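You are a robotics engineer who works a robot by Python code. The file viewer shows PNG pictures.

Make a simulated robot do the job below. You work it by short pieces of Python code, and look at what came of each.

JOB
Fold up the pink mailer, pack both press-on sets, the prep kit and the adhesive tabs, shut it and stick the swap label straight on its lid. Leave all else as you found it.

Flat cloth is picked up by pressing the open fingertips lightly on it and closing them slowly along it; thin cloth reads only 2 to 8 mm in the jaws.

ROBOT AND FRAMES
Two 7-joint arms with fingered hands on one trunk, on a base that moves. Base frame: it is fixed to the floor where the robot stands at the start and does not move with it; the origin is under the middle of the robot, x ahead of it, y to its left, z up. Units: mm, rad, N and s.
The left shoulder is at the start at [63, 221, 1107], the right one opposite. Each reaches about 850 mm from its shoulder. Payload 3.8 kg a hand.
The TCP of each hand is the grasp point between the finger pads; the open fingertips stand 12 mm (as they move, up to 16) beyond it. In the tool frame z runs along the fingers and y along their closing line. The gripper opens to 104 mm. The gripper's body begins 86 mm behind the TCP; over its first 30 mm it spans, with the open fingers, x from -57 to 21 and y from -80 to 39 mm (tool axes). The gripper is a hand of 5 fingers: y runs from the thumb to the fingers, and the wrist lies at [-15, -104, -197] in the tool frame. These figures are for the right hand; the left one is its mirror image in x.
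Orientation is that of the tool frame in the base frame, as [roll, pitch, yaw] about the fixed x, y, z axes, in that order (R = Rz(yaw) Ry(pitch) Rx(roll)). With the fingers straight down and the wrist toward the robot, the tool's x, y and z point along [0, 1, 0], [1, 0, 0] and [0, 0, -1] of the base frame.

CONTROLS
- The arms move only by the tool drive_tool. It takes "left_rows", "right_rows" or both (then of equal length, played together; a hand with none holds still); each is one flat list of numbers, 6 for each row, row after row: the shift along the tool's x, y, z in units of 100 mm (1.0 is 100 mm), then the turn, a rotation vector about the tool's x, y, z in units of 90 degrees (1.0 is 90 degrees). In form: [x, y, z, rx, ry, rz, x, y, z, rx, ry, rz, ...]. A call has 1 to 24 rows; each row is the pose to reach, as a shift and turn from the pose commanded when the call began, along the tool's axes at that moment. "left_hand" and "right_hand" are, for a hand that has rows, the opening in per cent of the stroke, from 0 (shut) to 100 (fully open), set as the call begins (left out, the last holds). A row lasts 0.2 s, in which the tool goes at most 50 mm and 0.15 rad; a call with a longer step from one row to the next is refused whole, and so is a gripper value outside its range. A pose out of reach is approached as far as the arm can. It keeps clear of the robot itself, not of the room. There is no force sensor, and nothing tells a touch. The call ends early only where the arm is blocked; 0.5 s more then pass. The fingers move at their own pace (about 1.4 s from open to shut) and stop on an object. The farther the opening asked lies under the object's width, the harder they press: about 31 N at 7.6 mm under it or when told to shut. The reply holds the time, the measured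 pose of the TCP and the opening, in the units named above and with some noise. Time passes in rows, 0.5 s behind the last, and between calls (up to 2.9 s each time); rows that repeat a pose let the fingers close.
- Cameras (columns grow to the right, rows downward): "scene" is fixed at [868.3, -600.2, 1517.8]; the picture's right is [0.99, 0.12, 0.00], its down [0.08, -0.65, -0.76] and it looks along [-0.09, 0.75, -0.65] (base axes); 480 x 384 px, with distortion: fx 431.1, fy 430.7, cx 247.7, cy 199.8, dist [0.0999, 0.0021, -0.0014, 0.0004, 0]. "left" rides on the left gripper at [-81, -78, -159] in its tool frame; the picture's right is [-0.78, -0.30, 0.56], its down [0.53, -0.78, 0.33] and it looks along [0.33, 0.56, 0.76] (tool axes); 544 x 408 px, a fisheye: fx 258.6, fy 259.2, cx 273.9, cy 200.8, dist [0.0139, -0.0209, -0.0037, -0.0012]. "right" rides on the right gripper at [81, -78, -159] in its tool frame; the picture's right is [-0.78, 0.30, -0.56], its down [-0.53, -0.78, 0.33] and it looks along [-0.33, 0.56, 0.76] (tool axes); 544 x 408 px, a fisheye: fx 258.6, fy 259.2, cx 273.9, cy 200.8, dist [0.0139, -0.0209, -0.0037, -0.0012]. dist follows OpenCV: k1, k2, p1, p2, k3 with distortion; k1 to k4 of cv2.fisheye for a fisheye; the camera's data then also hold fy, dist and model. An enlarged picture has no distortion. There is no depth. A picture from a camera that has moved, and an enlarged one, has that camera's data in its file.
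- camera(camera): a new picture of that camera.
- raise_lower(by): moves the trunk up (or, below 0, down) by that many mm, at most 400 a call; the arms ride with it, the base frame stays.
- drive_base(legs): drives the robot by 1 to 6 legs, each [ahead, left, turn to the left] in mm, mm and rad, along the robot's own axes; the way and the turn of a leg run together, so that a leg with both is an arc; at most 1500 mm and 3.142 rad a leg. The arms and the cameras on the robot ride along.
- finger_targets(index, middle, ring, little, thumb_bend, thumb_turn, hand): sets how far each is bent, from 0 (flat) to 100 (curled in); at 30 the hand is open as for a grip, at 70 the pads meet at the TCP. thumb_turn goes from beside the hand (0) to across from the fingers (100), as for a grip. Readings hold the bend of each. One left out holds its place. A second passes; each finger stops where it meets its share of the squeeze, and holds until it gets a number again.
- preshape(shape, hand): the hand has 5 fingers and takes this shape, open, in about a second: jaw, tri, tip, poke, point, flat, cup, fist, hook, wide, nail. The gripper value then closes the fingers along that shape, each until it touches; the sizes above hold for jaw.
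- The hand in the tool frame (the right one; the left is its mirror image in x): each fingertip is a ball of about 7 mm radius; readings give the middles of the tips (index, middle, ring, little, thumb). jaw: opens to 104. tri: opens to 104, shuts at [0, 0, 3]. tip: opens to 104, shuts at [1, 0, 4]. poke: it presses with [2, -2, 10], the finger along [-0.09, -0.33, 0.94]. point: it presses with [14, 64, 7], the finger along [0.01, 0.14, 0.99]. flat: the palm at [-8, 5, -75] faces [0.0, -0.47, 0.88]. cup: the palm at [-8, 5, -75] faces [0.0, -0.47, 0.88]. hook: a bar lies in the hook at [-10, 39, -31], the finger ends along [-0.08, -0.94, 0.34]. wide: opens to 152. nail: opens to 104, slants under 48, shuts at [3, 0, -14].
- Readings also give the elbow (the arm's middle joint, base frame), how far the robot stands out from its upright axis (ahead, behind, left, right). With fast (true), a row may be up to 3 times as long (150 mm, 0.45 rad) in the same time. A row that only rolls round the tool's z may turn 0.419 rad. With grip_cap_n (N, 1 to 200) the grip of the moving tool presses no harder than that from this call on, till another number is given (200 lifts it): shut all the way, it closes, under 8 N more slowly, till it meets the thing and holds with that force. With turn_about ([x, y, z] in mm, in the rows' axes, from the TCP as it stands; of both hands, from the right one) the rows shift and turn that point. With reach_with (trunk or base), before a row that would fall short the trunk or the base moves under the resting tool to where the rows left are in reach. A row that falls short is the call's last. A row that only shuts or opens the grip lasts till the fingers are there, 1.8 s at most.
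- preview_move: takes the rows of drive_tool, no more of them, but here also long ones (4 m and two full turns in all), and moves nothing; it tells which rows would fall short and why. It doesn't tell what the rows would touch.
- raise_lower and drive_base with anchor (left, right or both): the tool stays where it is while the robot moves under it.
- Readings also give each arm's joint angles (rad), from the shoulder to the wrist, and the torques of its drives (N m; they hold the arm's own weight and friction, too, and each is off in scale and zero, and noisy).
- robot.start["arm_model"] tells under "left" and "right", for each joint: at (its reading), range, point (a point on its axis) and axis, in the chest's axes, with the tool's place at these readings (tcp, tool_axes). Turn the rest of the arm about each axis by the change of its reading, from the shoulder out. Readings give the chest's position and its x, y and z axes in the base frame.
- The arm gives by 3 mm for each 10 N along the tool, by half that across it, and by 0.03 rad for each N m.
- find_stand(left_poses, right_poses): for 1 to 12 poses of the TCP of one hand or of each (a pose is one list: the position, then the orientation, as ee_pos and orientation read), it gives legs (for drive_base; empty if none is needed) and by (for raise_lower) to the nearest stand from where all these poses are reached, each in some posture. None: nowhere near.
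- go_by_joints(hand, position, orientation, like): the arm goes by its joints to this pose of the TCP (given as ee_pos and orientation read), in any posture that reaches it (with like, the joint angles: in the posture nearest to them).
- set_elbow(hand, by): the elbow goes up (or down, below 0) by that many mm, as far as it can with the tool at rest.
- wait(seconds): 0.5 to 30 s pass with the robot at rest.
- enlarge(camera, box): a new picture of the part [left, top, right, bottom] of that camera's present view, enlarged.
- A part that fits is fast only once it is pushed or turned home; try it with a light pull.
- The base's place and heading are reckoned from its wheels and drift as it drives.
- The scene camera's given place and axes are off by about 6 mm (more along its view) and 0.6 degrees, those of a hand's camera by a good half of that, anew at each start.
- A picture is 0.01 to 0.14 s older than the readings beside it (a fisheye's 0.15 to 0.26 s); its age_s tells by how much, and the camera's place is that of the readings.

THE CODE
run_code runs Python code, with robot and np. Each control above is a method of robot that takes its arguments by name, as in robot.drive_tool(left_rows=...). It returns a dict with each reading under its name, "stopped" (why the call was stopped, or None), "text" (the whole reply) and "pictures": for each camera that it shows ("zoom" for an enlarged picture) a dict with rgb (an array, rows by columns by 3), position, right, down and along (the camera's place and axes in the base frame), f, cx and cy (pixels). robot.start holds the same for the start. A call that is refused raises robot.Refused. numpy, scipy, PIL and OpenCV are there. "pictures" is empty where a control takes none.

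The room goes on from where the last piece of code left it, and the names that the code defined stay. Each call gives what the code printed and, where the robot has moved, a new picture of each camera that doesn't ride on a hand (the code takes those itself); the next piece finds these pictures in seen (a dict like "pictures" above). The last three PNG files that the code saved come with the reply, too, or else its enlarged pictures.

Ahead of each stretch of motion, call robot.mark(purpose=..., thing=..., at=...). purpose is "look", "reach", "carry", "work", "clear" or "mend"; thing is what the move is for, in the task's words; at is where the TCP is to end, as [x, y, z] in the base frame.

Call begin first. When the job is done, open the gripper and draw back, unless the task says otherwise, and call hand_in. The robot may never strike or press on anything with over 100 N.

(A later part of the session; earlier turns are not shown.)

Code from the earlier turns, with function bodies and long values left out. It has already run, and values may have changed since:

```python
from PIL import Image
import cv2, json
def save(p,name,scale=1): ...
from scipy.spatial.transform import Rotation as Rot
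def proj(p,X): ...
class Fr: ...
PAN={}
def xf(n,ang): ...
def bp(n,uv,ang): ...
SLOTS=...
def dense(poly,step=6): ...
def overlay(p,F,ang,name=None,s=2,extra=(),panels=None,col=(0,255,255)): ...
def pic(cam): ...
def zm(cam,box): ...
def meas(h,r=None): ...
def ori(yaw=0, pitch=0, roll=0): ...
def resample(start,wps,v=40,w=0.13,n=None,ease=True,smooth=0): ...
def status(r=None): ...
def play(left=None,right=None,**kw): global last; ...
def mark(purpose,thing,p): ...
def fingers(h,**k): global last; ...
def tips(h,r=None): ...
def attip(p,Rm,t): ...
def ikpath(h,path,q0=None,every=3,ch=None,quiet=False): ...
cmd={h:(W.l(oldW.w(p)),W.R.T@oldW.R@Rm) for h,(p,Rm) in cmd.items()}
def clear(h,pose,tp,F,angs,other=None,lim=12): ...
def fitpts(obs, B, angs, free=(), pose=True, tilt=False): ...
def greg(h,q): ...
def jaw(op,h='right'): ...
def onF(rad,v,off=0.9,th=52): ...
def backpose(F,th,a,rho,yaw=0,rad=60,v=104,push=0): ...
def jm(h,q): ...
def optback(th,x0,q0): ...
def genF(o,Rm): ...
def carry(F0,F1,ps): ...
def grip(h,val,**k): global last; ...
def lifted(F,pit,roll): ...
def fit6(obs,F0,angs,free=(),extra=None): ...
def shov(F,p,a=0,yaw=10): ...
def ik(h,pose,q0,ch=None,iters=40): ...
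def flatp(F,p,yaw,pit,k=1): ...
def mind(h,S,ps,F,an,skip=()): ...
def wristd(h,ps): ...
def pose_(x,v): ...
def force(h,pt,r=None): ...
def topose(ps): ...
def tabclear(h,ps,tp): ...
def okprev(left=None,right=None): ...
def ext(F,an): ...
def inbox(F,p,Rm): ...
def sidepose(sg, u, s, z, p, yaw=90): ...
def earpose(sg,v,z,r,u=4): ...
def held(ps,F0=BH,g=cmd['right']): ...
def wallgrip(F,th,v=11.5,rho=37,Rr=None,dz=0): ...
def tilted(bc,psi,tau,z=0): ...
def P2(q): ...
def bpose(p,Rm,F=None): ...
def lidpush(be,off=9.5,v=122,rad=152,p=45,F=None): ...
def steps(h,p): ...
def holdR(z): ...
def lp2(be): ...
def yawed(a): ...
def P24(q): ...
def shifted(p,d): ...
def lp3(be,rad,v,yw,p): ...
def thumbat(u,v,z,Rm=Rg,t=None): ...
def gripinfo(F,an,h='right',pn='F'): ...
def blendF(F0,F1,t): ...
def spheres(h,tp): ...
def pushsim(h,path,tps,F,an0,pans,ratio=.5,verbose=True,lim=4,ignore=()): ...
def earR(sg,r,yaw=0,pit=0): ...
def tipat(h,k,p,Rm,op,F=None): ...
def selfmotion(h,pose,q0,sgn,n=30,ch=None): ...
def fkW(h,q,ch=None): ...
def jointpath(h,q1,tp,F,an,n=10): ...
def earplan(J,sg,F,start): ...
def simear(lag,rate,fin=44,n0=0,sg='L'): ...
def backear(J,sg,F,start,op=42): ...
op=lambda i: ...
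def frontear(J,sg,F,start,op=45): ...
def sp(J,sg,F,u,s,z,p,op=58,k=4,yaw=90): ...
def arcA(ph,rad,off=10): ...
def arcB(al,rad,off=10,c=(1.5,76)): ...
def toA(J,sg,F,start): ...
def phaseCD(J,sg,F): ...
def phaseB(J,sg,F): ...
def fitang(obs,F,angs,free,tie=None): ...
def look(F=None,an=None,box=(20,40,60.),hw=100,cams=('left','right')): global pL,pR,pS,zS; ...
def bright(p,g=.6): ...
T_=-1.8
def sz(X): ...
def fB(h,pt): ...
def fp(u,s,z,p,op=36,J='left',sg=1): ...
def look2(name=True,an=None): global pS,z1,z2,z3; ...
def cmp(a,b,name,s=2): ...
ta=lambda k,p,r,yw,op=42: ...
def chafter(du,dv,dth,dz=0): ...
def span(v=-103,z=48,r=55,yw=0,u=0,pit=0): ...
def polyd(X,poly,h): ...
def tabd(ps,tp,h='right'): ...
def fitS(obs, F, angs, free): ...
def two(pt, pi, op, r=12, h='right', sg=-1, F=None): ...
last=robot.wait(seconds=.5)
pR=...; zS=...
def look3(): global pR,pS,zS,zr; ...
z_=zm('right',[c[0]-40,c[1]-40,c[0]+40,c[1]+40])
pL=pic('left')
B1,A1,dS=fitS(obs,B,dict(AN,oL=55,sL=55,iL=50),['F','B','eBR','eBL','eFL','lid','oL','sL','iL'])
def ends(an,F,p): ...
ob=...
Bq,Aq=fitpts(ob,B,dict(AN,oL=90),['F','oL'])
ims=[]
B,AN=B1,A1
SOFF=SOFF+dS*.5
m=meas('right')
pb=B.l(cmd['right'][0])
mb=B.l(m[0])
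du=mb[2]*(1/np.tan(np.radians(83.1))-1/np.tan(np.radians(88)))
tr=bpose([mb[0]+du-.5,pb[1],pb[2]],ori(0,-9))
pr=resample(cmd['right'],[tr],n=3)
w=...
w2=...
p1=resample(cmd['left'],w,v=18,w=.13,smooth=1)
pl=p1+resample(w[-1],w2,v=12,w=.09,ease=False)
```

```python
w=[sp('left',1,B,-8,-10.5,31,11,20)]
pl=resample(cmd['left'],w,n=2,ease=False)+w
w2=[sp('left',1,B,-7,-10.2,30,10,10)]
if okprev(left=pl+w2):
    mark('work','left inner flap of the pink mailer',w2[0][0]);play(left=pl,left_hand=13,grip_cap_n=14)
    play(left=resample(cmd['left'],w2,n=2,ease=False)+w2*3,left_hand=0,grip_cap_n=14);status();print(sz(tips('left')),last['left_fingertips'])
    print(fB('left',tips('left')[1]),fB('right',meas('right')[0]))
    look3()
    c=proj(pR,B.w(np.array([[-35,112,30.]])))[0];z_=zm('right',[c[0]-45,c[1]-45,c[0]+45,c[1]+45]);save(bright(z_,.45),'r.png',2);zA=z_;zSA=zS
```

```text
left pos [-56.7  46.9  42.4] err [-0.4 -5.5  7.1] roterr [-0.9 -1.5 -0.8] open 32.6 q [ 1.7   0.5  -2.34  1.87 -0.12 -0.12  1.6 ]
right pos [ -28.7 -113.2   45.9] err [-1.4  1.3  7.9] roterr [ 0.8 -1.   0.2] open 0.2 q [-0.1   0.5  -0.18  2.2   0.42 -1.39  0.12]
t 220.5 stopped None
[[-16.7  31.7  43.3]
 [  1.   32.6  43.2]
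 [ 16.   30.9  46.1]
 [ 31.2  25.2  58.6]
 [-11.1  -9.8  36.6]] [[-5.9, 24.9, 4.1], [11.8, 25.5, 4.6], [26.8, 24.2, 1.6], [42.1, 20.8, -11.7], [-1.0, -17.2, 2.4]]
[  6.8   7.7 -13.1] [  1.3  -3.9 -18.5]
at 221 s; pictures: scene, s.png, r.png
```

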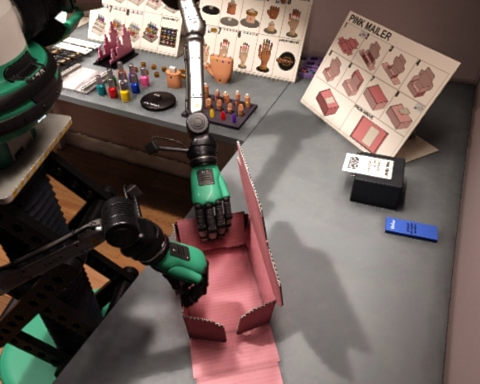

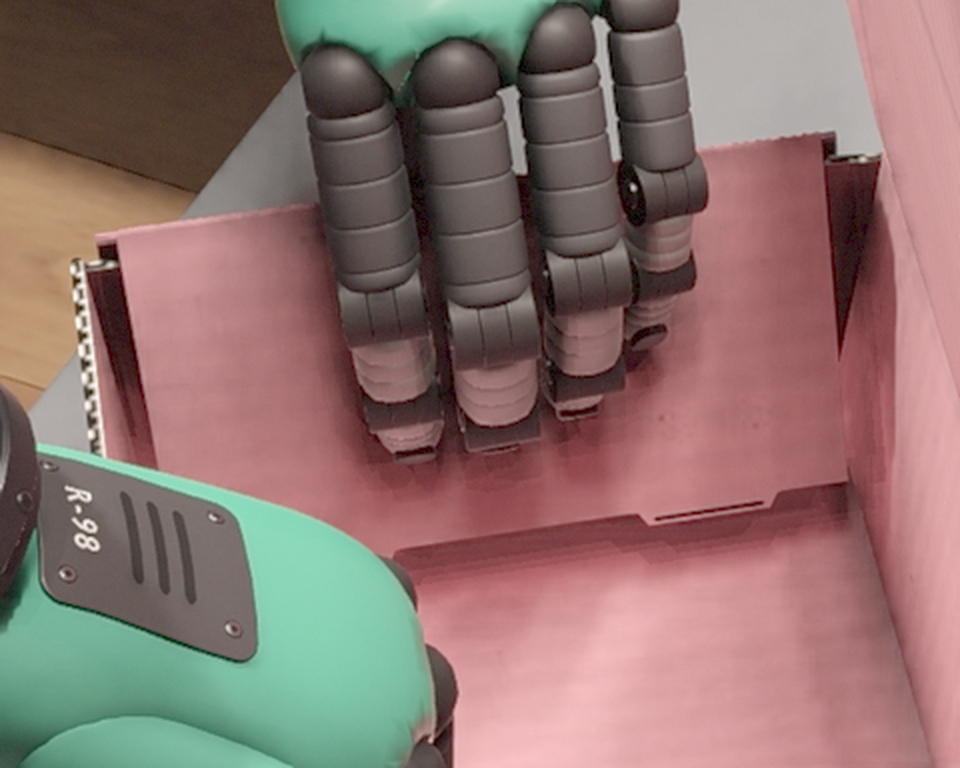

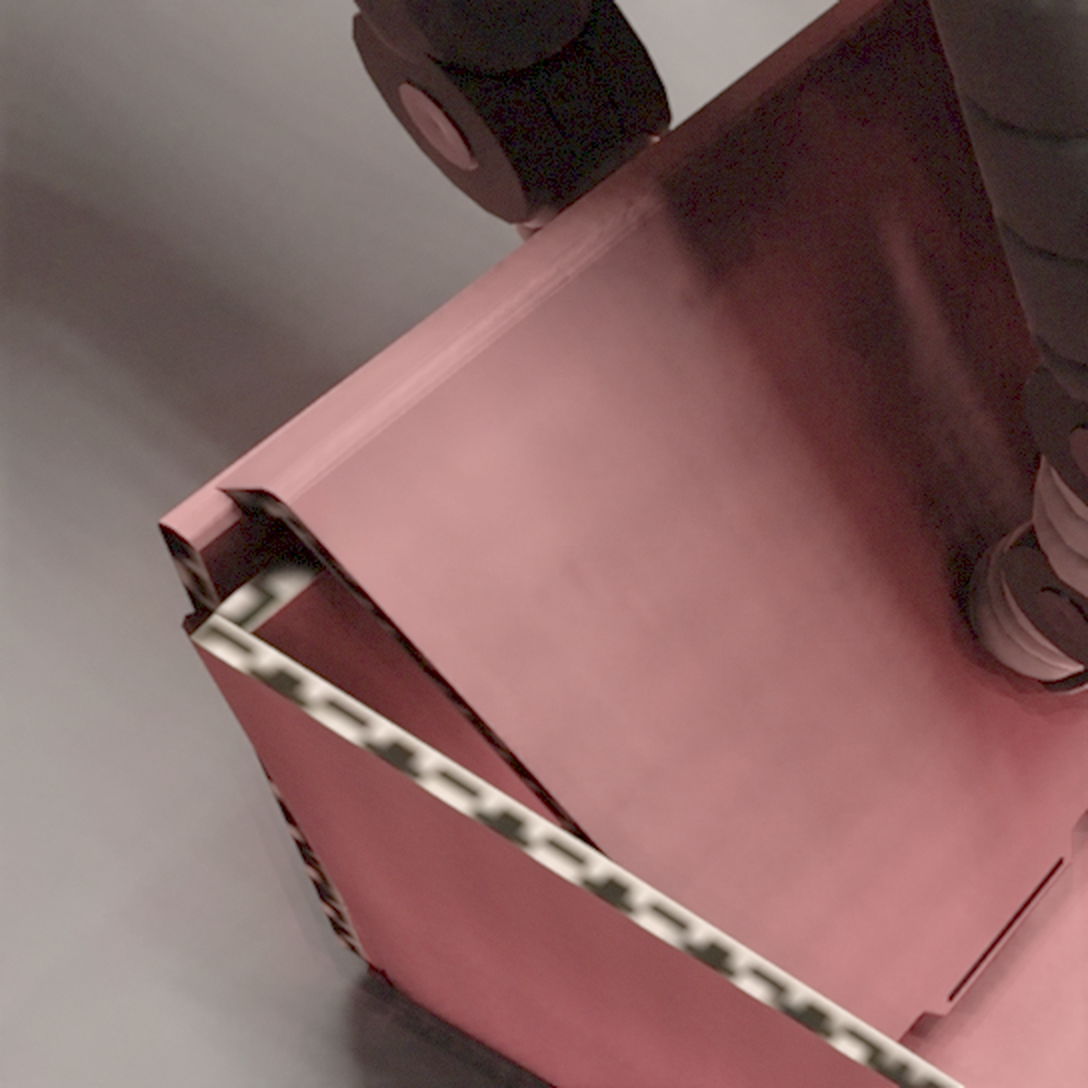

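```python
AN.update(F=86,B=80,oL=90,sL=45,iL=100,eFL=90,eBL=90,eFR=68,eBR=75)
look(box=(0,-10,40.),hw=95)
```

```text
at 221 s; pictures: s.png, l.png, r.png
```

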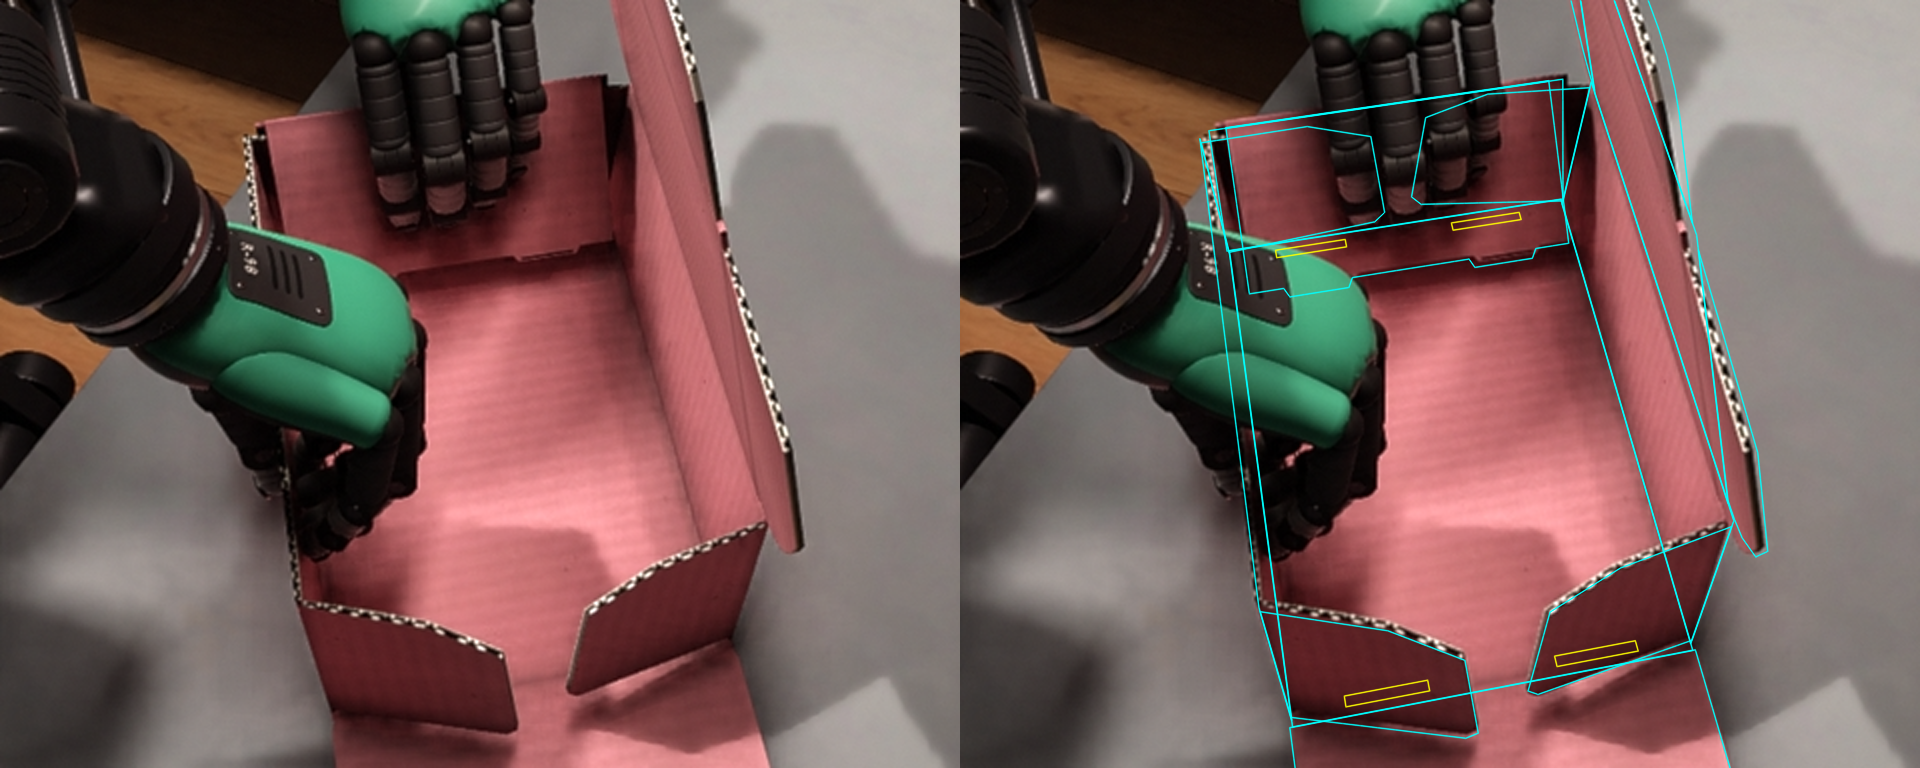

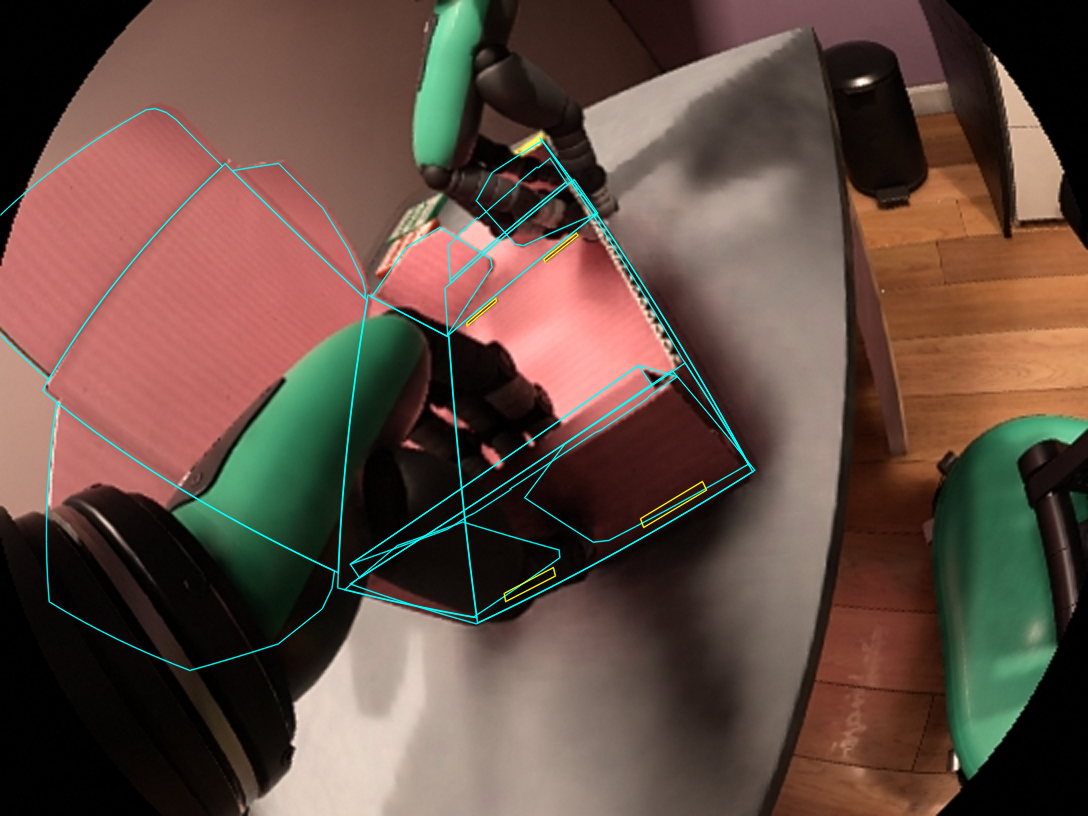

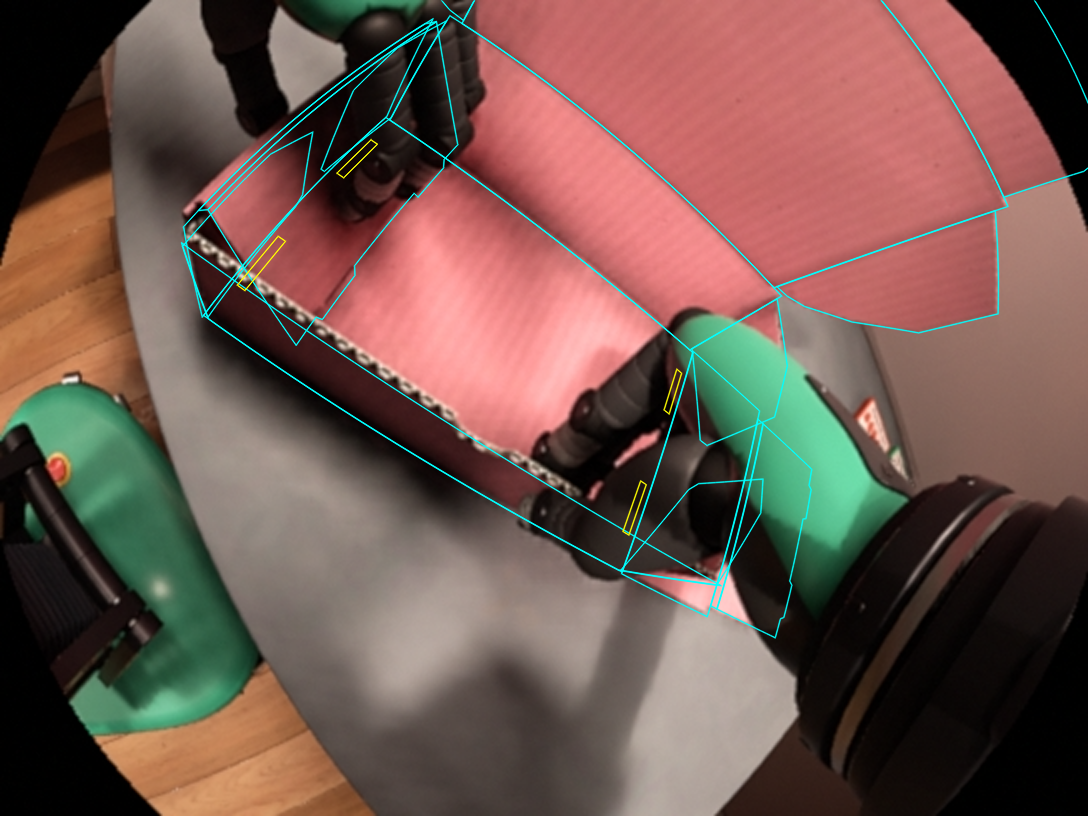

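```python
obs=[(zS,'F',[-147.5,115.7,-.9],P2((246,137))),(zS,'F',[-147.5,-115.7,-.9],P2((297,602))),(zS,'eBL',[145,115.5],P2((628,88))),(zS,'eBR',[145,-115.5,-.9],P2((765,523))),(zS,'eBR',[129.2,-185.4,-.9],P2((586,612))),(zS,'eBR',[77,-180.5,-1.8],P2((577,695))),(zS,'eFR',[-129.2,-185.5,-.9],P2((503,655))),(zS,'eFR',[-77,-180.5,-1.8],P2((508,733))),(zS,'iL',[68.4,270,T_],P2((612,241))),(zS,'dR',[211.1,-171.4,-.9],P2((800,548))),(zS,'lid',[292.3,-108,-.9],P2((722,228))),(zS,'base',[-74.5,-117,-1],P2((333,710))),(zS,'base',[74.5,-117,-1],P2((732,638))),
(pL,'oL',[-75.5,118.5,T_],P2((750,469))),(pL,'oL',[75.5,118.5,T_],P2((477,624))),(pL,'F',[-147.5,115.7,-.9],P2((678,365))),(pL,'dR',[262.9,-171.1],P2((281,163))),(pL,'eBR',[129.2,-185.4],P2((443,228))),
(pR,'F',[-147.5,115.7,-.9],P2((190,233))),(pR,'dR',[211.1,-171.4],P2((918,333))),(pR,'dR',[262.9,-171.1],P2((997,313))),(pR,'lid',[148.3,-108],P2((776,288)))]
B,AN,dS=fitS(obs,B,AN,['F','B','eBR','eFR','lid','iL']);SOFF=SOFF+dS*.5
def earpt(th,d,eps,an=None):
    rho=np.interp(d,[0,44.7,69.9],[70.5,67.7,54.7]);a=dict(AN,B=th,eBR=eps);X=bp('eBR',[74.5+rho,-115.5-d,-.9],a)
    n_=np.array([.889,-.458,0]) if d>44.7 else np.array([.998,-.063,0]);return X+xf('eBR',a)[0]@n_*7.3
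for th in (AN['B'],85,89): print(th,[earpt(th,d,AN['eBR']).round(1) for d in (52,56,60)])
I0=earpt(AN['B'],58,AN['eBR'])
def hyb(I,vT,zT=61,r=16,op=104):
    L=np.linalg.norm(jaw(op)[0]-jaw(op)[4]);uT=I[0]-np.sqrt(L*L-(I[1]-vT)**2-(I[2]-zT)**2);return two([uT,vT,zT],I,op,r),uT
hov,uT=hyb(I0+[-3,0,11],-106,64);land,uT2=hyb(I0,-106,61);fin,uT3=hyb(earpt(88,58,AN['eBR']),-80,60);print(uT,uT2,uT3)
for nm,p_,an in (('hov',hov,dict(AN,F=88)),('land',land,dict(AN,F=90)),('fin',fin,dict(AN,F=88,B=88))): print(nm,B.l(p_[0]).round(),clear('right',p_,jaw(104),B,an,('left',meas('left'),last['left_fingertips']),9))
```

```text
pose [ 15.8 -40.1] 33.4 dS [ 3.5 -3.4  2.3] {'F': 86.9, 'B': 81.6, 'eBR': 74.8, 'eFR': 68.6, 'lid': 15.8, 'iL': 95.2} res [1.9 1.5 1.9 0.3 0.4 0.7 1.5 1.3 0.4 1.2 1.8 2.6 1.6 2.7 2.5 1.6 2.1 1.6
 1.7 1.  2.  0.9]
81.63193685353394 [array([  32.2, -130.9,   77.4]), array([  28. , -132. ,   75.9]), array([  23.9, -133. ,   74.5])]
85 [array([  27.7, -130.9,   74.8]), array([  23.7, -132. ,   73.1]), array([  19.6, -133. ,   71.4])]
89 [array([  22.6, -130.9,   71.3]), array([  18.7, -132. ,   69.3]), array([  14.8, -133. ,   67.3])]
-90.01172938447917 -88.29243195481243 -87.50414372847602
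hov [ -34. -123.   77.] F/thumb:3 eFR/thumb:7
land [ -32. -123.   70.] eBR/index:-1 F/thumb:3 eFR/thumb:6 eBR/middle:7
fin [ -36. -110.   66.] eBR/index:-1 F/thumb:1 eBR/middle:5
at 221 s; pictures: none, as the robot has not moved
```

```python
I0=earpt(AN['B'],55,AN['eBR']);hov,uT=hyb(I0+[-3,0,10],-106,63);print(I0,uT)
pb=B.l(cmd['right'][0]);Rb=B.R.T@cmd['right'][1];print(pb.round(1))
w=[bpose(pb+[0,0,8],Rb),bpose(pb+[1,0,18],ori(0,-4)),bpose([-68,-43,70],ori(-2,3)),bpose([-55,-62,79],earR(-1,6,6,10)),bpose([-42,-95,79],earR(-1,12,10,12)),hov]
pr=w[:2]+resample(w[1],w[2:],v=15,w=.11,smooth=1);print(len(pr),steps('right',pr))
for i,p_ in enumerate(pr): print(i,B.l(p_[0]).round(),clear('right',p_,jaw(min(104,max(0,15*(i+.5)))),B,dict(AN,F=86),('left',meas('left'),last['left_fingertips']),7))
pl=resample(cmd['left'],[(cmd['left'][0]+[-1.5,-4,0],cmd['left'][1])],n=2)
ikpath('right',pr,every=5);print(okprev(left=pl,right=pr))
```

```text
[  29.06618414 -131.70749257   76.30058915] -86.88162402791684
[-76.9 -38.5  38. ]
10 (np.float64(15.1), np.float64(0.109))
0 [-77. -38.  46.] F/thumb:2 F/index:3 F/middle:3 F/ring:5
1 [-76. -38.  56.] 
2 [-71. -42.  63.] 
3 [-65. -49.  71.] 
4 [-57. -60.  77.] 
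5 [-51. -73.  79.] 
6 [-45. -87.  79.] 
7 [ -40. -101.   78.] F/thumb:7
8 [ -35. -113.   77.] F/thumb:2
9 [ -31. -122.   76.] F/thumb:-2 eFR/thumb:2
0 [-0.09  0.51 -0.19  2.19  0.43 -1.41  0.13] err 0.0 0.0 elbow [-329. -367.  178.] wrist [ -79. -167.  257.]
5 [-0.29  0.49  0.04  2.24  0.52 -1.01  0.15] err 0.0 0.0 elbow [-377. -381.  185.] wrist [ -95. -225.  249.]
9 [-0.21  0.51  0.14  2.06  0.78 -0.94  0.11] err 0.0 0.0 elbow [-357. -384.  186.] wrist [ -51. -273.  236.]
True
at 221 s; pictures: scene
```

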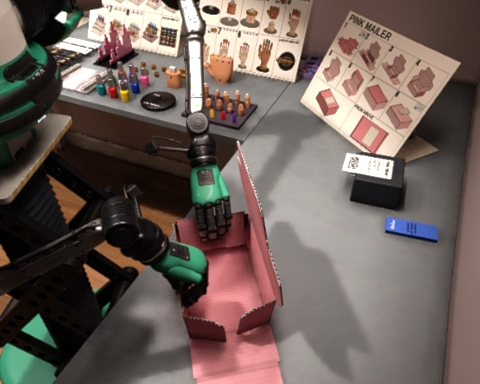

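```python
pr=[bpose(pb+[0,0,6],Rb)]+pr
mark('reach','back right ear and front wall of the pink mailer',hov[0]);play(left=pl,right=pr,right_hand=100,grip_cap_n=200);status()
print(B.l(tips('right')).round(1));print(sz(tips('left')));print(fB('left',tips('left')[1]),fB('right',meas('right')[0]))
look(an=dict(AN,F=88),box=(0,-40,40.),hw=95)
T=tips('right');c=proj(pR,T[:1])[0];zr=zm('right',[c[0]-70,c[1]-50,c[0]+50,c[1]+70]);overlay(bright(zr),B,dict(AN,F=88),'l.png',2)
```

```text
left pos [-58.   48.2  42.8] err [-0.2 -0.2  7.5] roterr [-0.6 -1.5 -0.2] open 27.8 q [ 1.71  0.5  -2.35  1.88 -0.11 -0.13  1.6 ]
right pos [  54.8 -160.1   76.9] err [-2.4 -0.7  0.8] roterr [-0.  -0.2 -0.2] open 96.4 q [-0.22  0.48  0.16  2.08  0.77 -0.96  0.1 ]
t 223.9 stopped None
[[  22.3 -130.6   87.2]
 [  19.3 -146.    81.4]
 [  17.2 -163.9   80.1]
 [   6.5 -182.1   92.3]
 [ -89.9 -106.2   64.1]]
[[-17.9  28.7  43.5]
 [ -1.4  29.1  43.5]
 [ 14.7  27.3  48. ]
 [ 28.8  22.3  59. ]
 [-13.7  -9.7  37.6]]
[  1.4  -1.4 -12.3] [ 3.8 -1.1 -2.8]
at 229 s; pictures: scene, s.png, r.png, l.png
```

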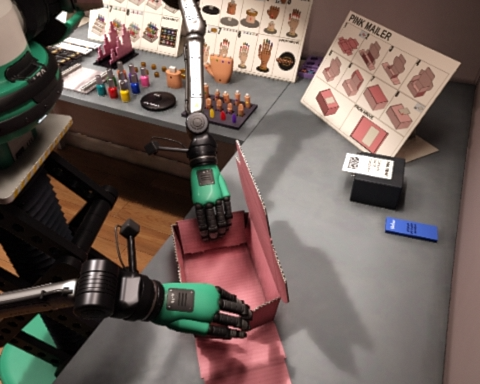

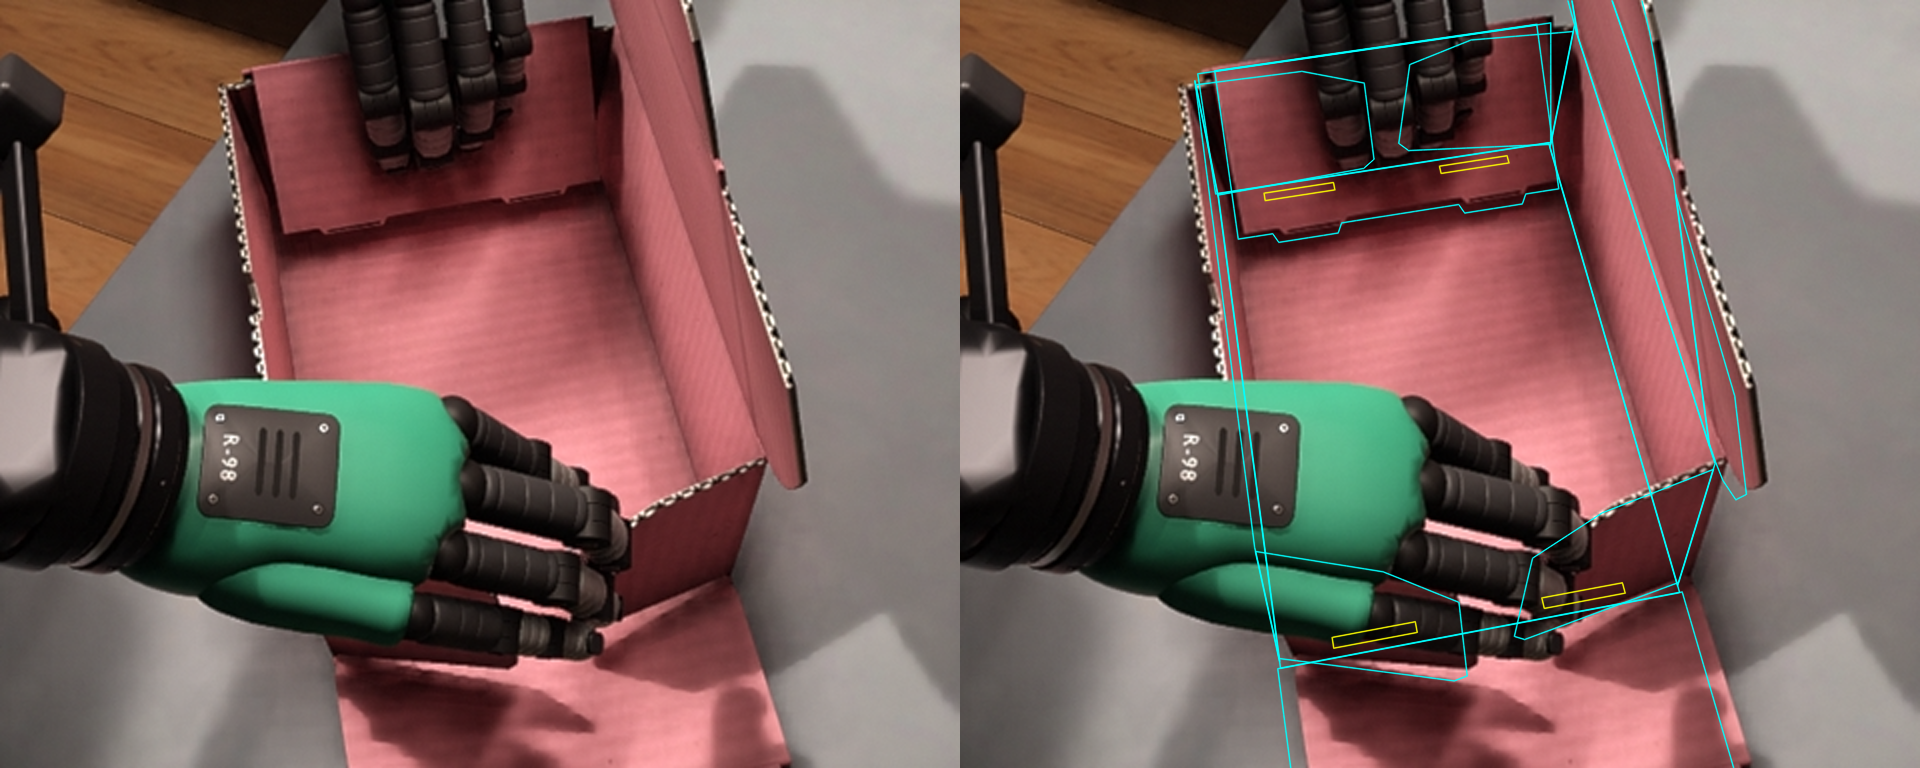

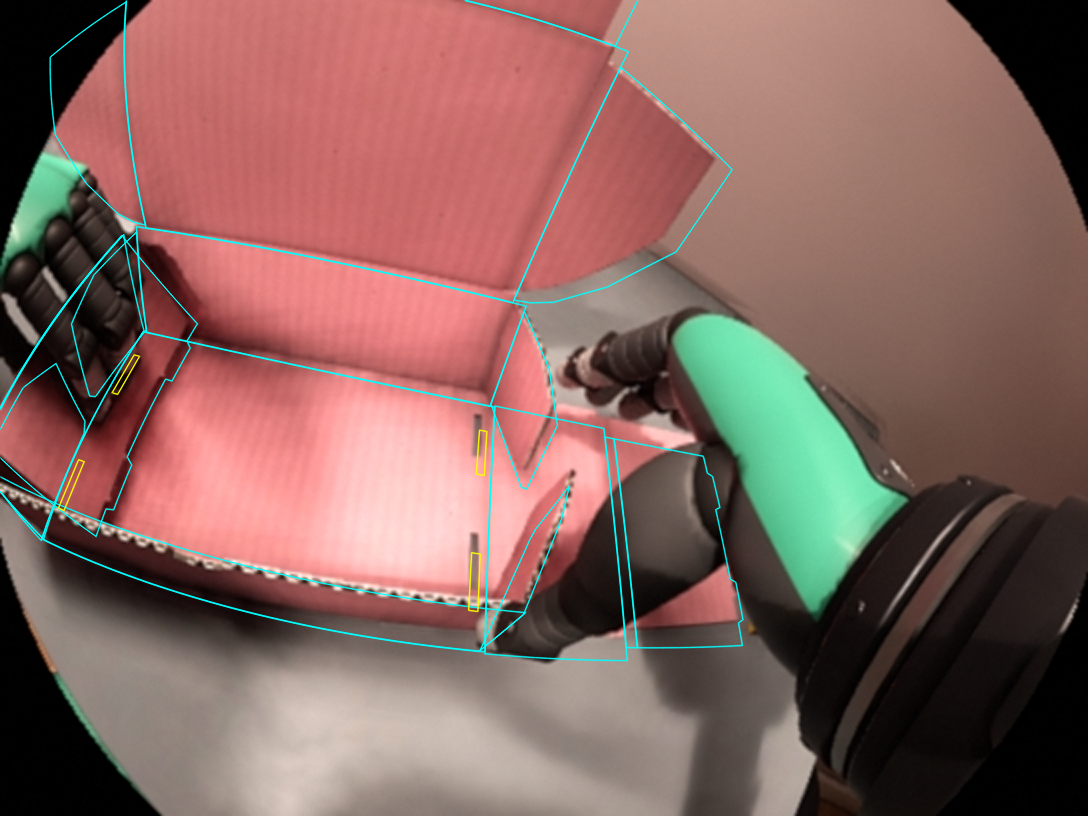

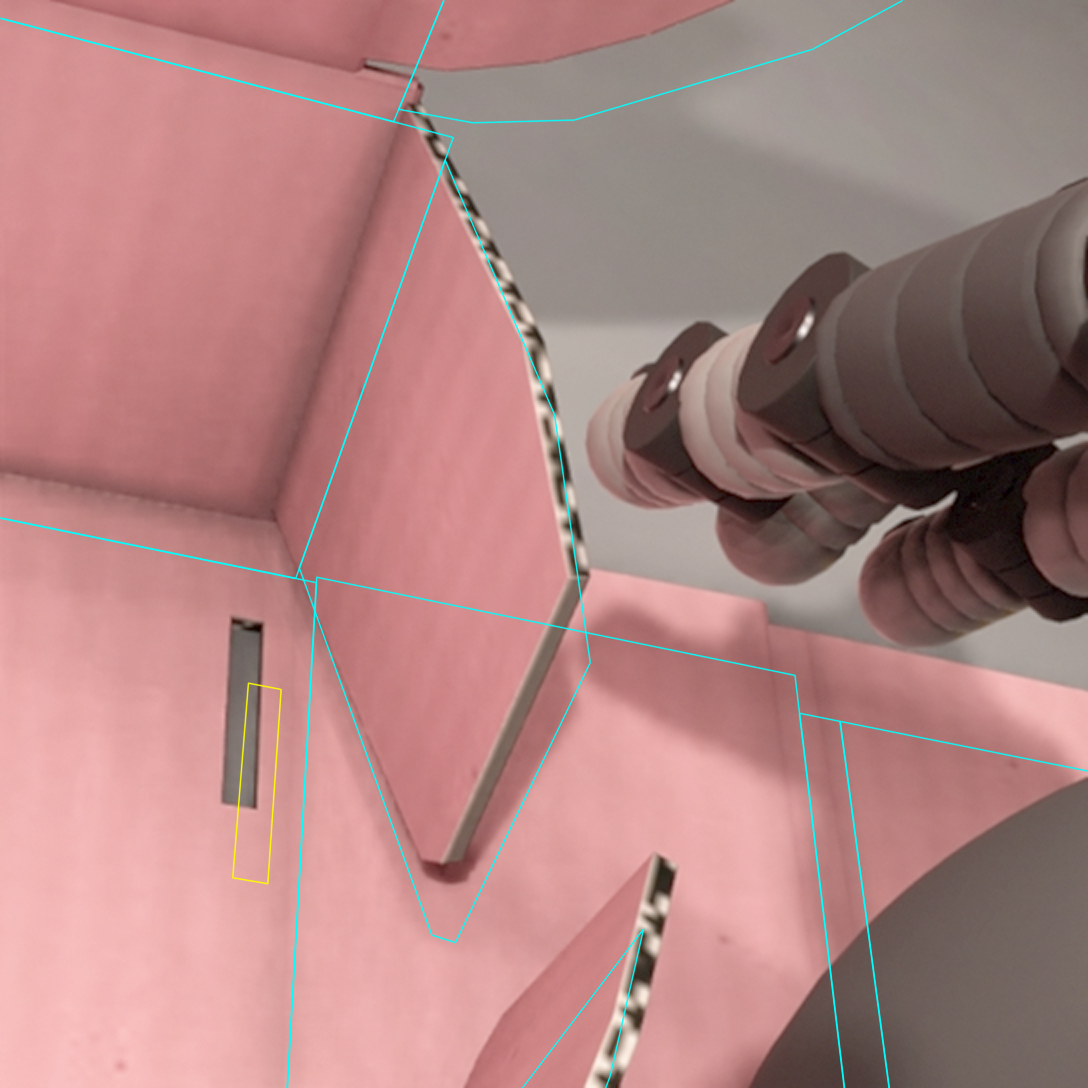

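```python
obs=[(zS,'F',[-147.5,115.7,-.9],P2((222,87))),(zS,'eBL',[145,115.5],P2((613,30))),(zS,'eBR',[145,-115.5,-.9],P2((764,461))),(zS,'iL',[68.4,270,T_],P2((601,181))),(zS,'iL',[-68.4,270,T_],P2((284,232))),(zS,'dR',[211.1,-171.4,-.9],P2((803,484))),(zS,'lid',[292.3,-108,-.9],P2((719,165))),(zS,'base',[-74.5,-117,-1],P2((334,655))),(zS,'base',[74.5,-117,-1],P2((729,577))),
(zr,'base',[39.2,-112.25],P2((243,713))),(zr,'eBR',[145,-115.5,-.9],P2((415,103))),(zr,'eBR',[129.2,-185.4,-.9],P2((579,576))),(zr,'eBR',[81.8,-185.4,-.9],P2((452,862))),(zr,'eFR',[-129.2,-185.5,-.9],P2((665,860))),(zr,'oR',[75.5,-192.4],P2((765,603))),
(pR,'F',[-147.5,-115.7,-.9],P2((523,604))),(pR,'dR',[262.9,-171.1],P2((713,159))),(pR,'iR',[-68.4,-270],P2((738,621)))]
B,AN,dS=fitS(obs,B,AN,['F','B','eBR','eFR','lid','iL']);SOFF=SOFF+dS*.5
mark('reach','back right ear of the pink mailer',cmd['right'][0])
fingers('right',index=20,middle=20,ring=20,little=20);status();print(B.l(tips('right')).round(1))
for th in (AN['B'],88): print(th,[earpt(th,d,AN['eBR']).round(1) for d in (48,52,56,60)])
pR=pic('right');c=proj(pR,tips('right')[:1])[0];zr=zm('right',[c[0]-70,c[1]-50,c[0]+50,c[1]+70]);im=overlay(bright(zr),B,AN,None,2)
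for T in tips('right')[:2]:
    q=proj(zr,T[None])[0]*2;cv2.circle(im,(int(q[0]),int(q[1])),int(15*zr['f']/np.linalg.norm(T-zr['position'])),(255,255,0),1)
Image.fromarray(im).save('r.png')
```

```text
pose [ 21.9 -33. ] 34.5 dS [4.9 1.8 2. ] {'F': 82.6, 'B': 82.1, 'eBR': 73.5, 'eFR': 66.9, 'lid': 16.3, 'iL': 101.4} res [1.7 1.8 0.7 0.8 1.  1.4 1.8 2.  0.7 1.  1.  0.4 0.5 0.1 0.4 0.5 2.4 1.6]
[21.0, 20.0, 20.0, 21.0, 11.0, 98.0] [[8.1, 71.9, -3.4], [-11.6, 76.2, 1.4], [-29.2, 73.6, -4.8], [-47.3, 63.6, -24.6], [0.6, -57.0, 1.1]] None
left pos [-57.8  48.4  42.7] err [ 0.1 -0.   7.4] roterr [-0.5 -1.5 -0.1] open 27.8 q [ 1.71  0.49 -2.35  1.88 -0.11 -0.13  1.6 ]
right pos [  56.1 -159.4   76.1] err [-1.  0. -0.] roterr [ 0.  -0.3 -0.2] open 114.4 q [-0.22  0.48  0.16  2.08  0.77 -0.96  0.1 ]
t 230.3 stopped None
[[  24.9 -137.5   95.7]
 [  25.9 -155.8   86.1]
 [  18.  -172.9   86. ]
 [  -0.7 -191.6   97. ]
 [ -96.4 -106.4   64.2]]
82.080736599034 [array([  36. , -130.9,   78.5]), array([  31.9, -132.1,   77. ]), array([  27.8, -133.2,   75.5]), array([  23.7, -134.3,   74. ])]
88 [array([  28.1, -130.9,   74.2]), array([  24.2, -132.1,   72.2]), array([  20.3, -133.2,   70.3]), array([  16.4, -134.3,   68.4])]
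at 230 s; pictures: scene, r.png
```

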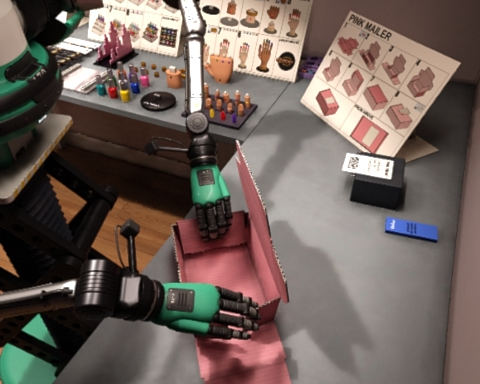

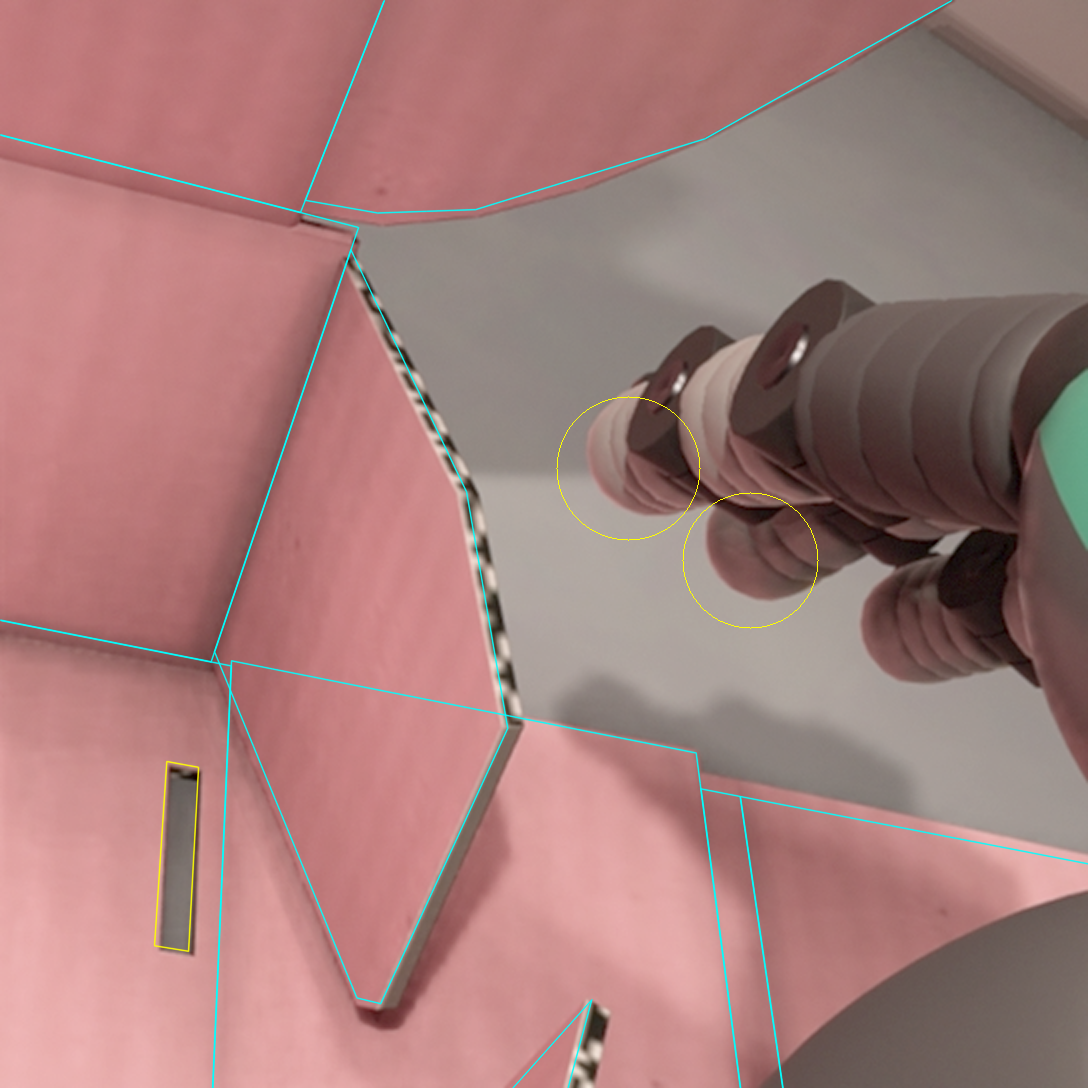

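```python
def retwo(h,pt,pi,Tt=None):
    Tt=np.array(last[h+'_fingertips']) if Tt is None else Tt;R0=B.R.T@cmd[h][1];a=R0@(Tt[0]-Tt[4]);a/=np.linalg.norm(a);b=np.array(pi,float)-pt;b/=np.linalg.norm(b)
    ax=np.cross(a,b);Rm=Rot.from_rotvec(ax/np.linalg.norm(ax)*np.arcsin(np.linalg.norm(ax))).as_matrix()@R0
    return bpose(*attip(pi,Rm,Tt[0]))
TR=np.array(last['right_fingertips'])
land=retwo('right',[-96,-104,61],[30.5,-131.8,72.5],TR);print(B.l(TR@land[1].T+land[0]).round(1))
mid=retwo('right',[-96,-104,63],[28.5,-131.8,85],TR)
pr=[mid]+resample(mid,[land],n=2,ease=False)+[land];print(steps('right',pr),clear('right',land,TR,B,AN,None,9))
if okprev(right=pr):
    mark('work','back right ear of the pink mailer',land[0]);play(right=pr);status();print(B.l(tips('right')).round(1),fB('right',meas('right')[0]))
    pR=pic('right');c=proj(pR,tips('right')[:1])[0];zr=zm('right',[c[0]-70,c[1]-50,c[0]+50,c[1]+70]);overlay(bright(zr),B,AN,'r.png',2)
    pL=pic('left');c=proj(pL,tips('right')[:1])[0];zl=zm('left',[c[0]-45,c[1]-55,c[0]+75,c[1]+65]);save(bright(zl),'l.png',2)
```

```text
[[  30.5 -131.8   72.5]
 [  30.6 -149.8   62.2]
 [  23.2 -167.1   62.7]
 [   7.1 -186.8   75.8]
 [ -95.2 -104.2   61.1]]
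(np.float64(7.1), np.float64(0.077)) eBR/index:-5 F/thumb:1 eFR/thumb:5 eBR/middle:9
left pos [-57.8  48.4  42.7] err [ 0.1 -0.   7.4] roterr [-0.5 -1.5 -0.1] open 27.8 q [ 1.71  0.49 -2.35  1.88 -0.11 -0.13  1.6 ]
right pos [  54.5 -154.7   66.1] err [-1.9 -0.1  2. ] roterr [ 0.4 -0.3 -0.2] open 113.0 q [-0.1   0.53  0.09  2.01  0.77 -1.11  0.16]
t 231.5 stopped None
[[  27.9 -132.    74. ]
 [  28.8 -149.1   64.7]
 [  21.4 -166.4   65.1]
 [   5.1 -186.1   78. ]
 [ -96.7 -103.    62.7]] [ 4.3 -0.4 -6.6]
at 232 s; pictures: scene, r.png, l.png
```

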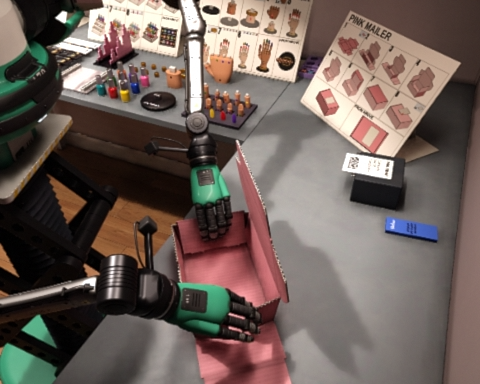

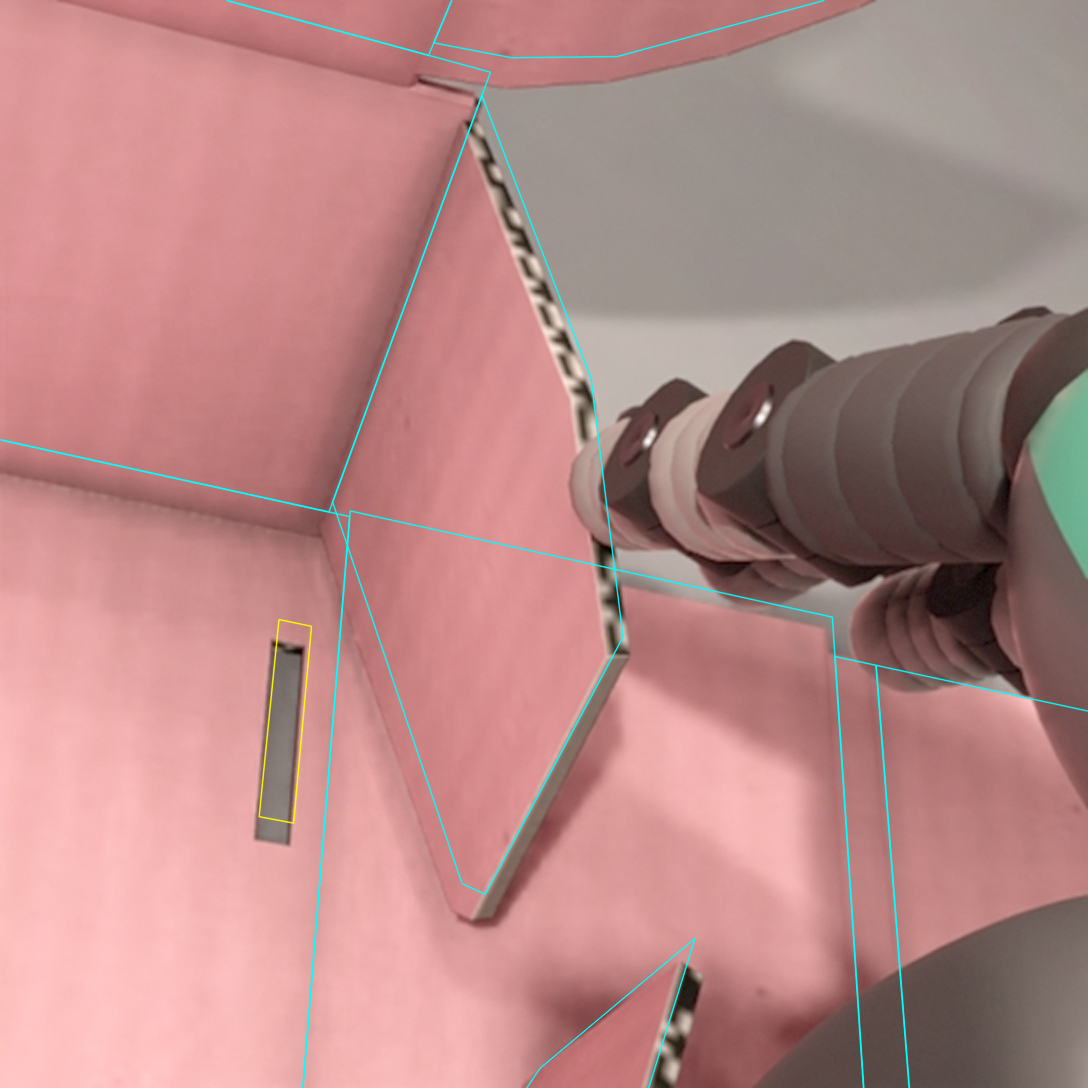

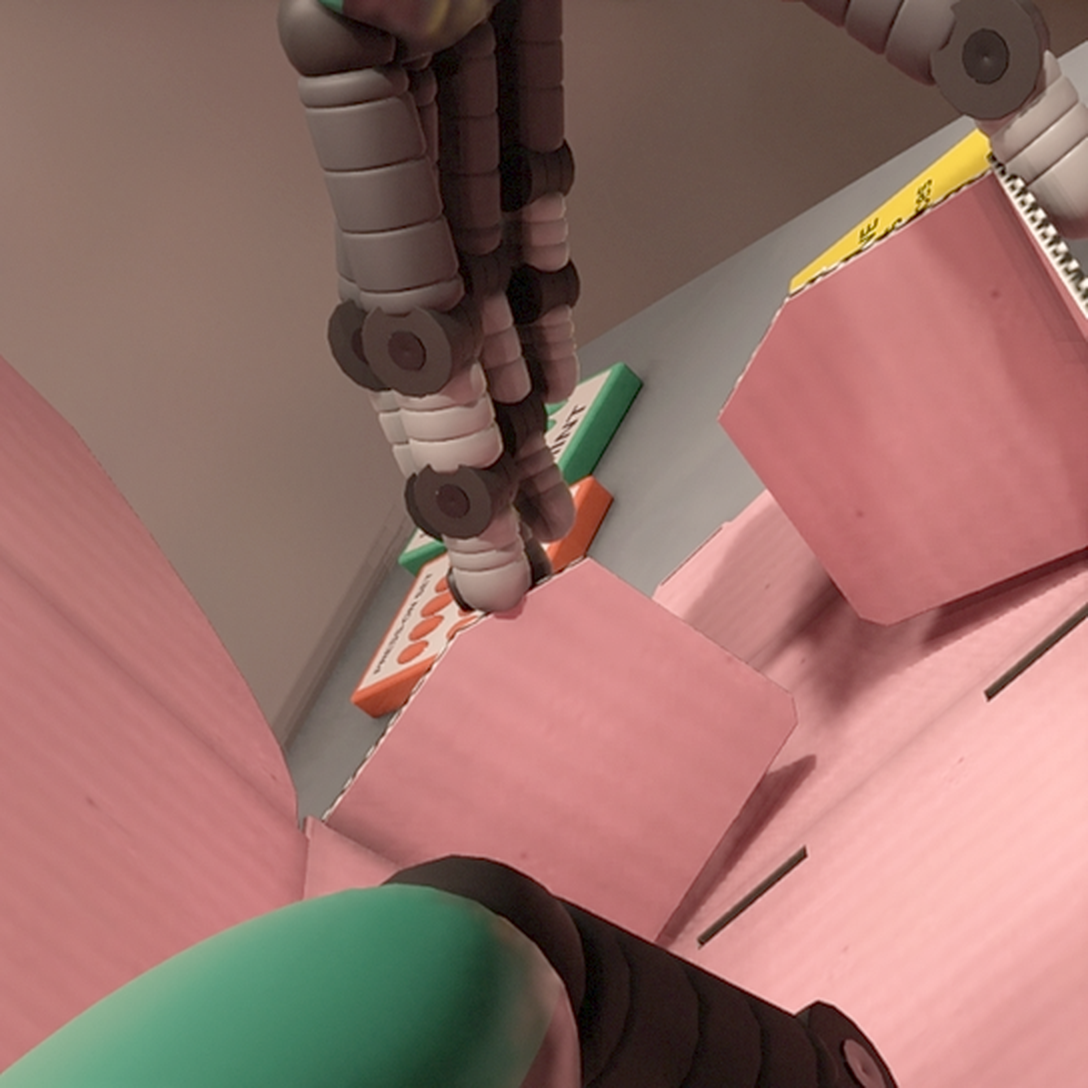

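```python
print(sz(tips('left'))[[1,4]],sz(cmd['left'][0][None]))
Bl=Fr(B.o[:2],B.a,0)
m=meas('left');sT=sz(tips('left'))[4];print(sT)
tgt=(cmd['left'][0]+B.R@np.array([0,-8.5,7.]),cmd['left'][1])
pl=resample(cmd['left'],[tgt],n=4,ease=False)
mark('work','front and back walls of the pink mailer',cmd['right'][0]);play(left=pl,left_hand=24,grip_cap_n=200)
print(sz(tips('left')),fB('left',tips('left')[1]))
fingers('right',index=27,thumb_bend=35);status();print(B.l(tips('right')).round(1),fB('right',meas('right')[0]),fB('left',tips('left')[1]))
look(an=dict(AN,F=88,B=88,sL=65,iL=72),box=(0,0,40.),hw=95,cams=('right',))
c=proj(pR,tips('right')[:1])[0];zr=zm('right',[c[0]-70,c[1]-50,c[0]+50,c[1]+70]);overlay(bright(zr),B,dict(AN,F=88,B=88),'l.png',2)
```

```text
[[ -8.5  31.4  43.4]
 [-20.   -8.6  38.5]] [[-19.7   6.2  35.3]]
[-20.   -8.6  38.5]
[[-29.4  41.2  42.8]
 [-11.7  41.4  44.9]
 [  3.2  37.9  47.5]
 [ 20.2  37.3  58.2]
 [-22.6  -3.8  35.6]] [-0.2 -2.2 -0.9]
[27.0, 20.0, 20.0, 21.0, 33.0, 98.0] [[5.4, 62.7, 1.2], [-11.6, 76.2, 1.4], [-29.2, 73.6, -4.8], [-47.3, 63.6, -24.6], [0.1, -54.3, 3.1]] None
left pos [-54.9  39.1  42.7] err [-1.9 -2.3  0.4] roterr [-0.6 -1.  -0.2] open 33.1 q [ 1.72  0.46 -2.35  1.87 -0.08 -0.14  1.61]
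right pos [  54.7 -155.5   65.2] err [-1.7 -0.9  1.1] roterr [ 0.3  0.1 -0.2] open 101.4 q [-0.1   0.53  0.09  2.01  0.77 -1.12  0.16]
t 235.8 stopped None
[[  19.6 -130.7   68.1]
 [  28.5 -149.8   63.3]
 [  21.1 -167.2   63.7]
 [   4.9 -186.9   76.6]
 [ -94.3 -104.3   60.2]] [ 2.2 -0.8 -2.4] [-0.  -2.7 -2.3]
at 236 s; pictures: scene, s.png, r.png, l.png
```

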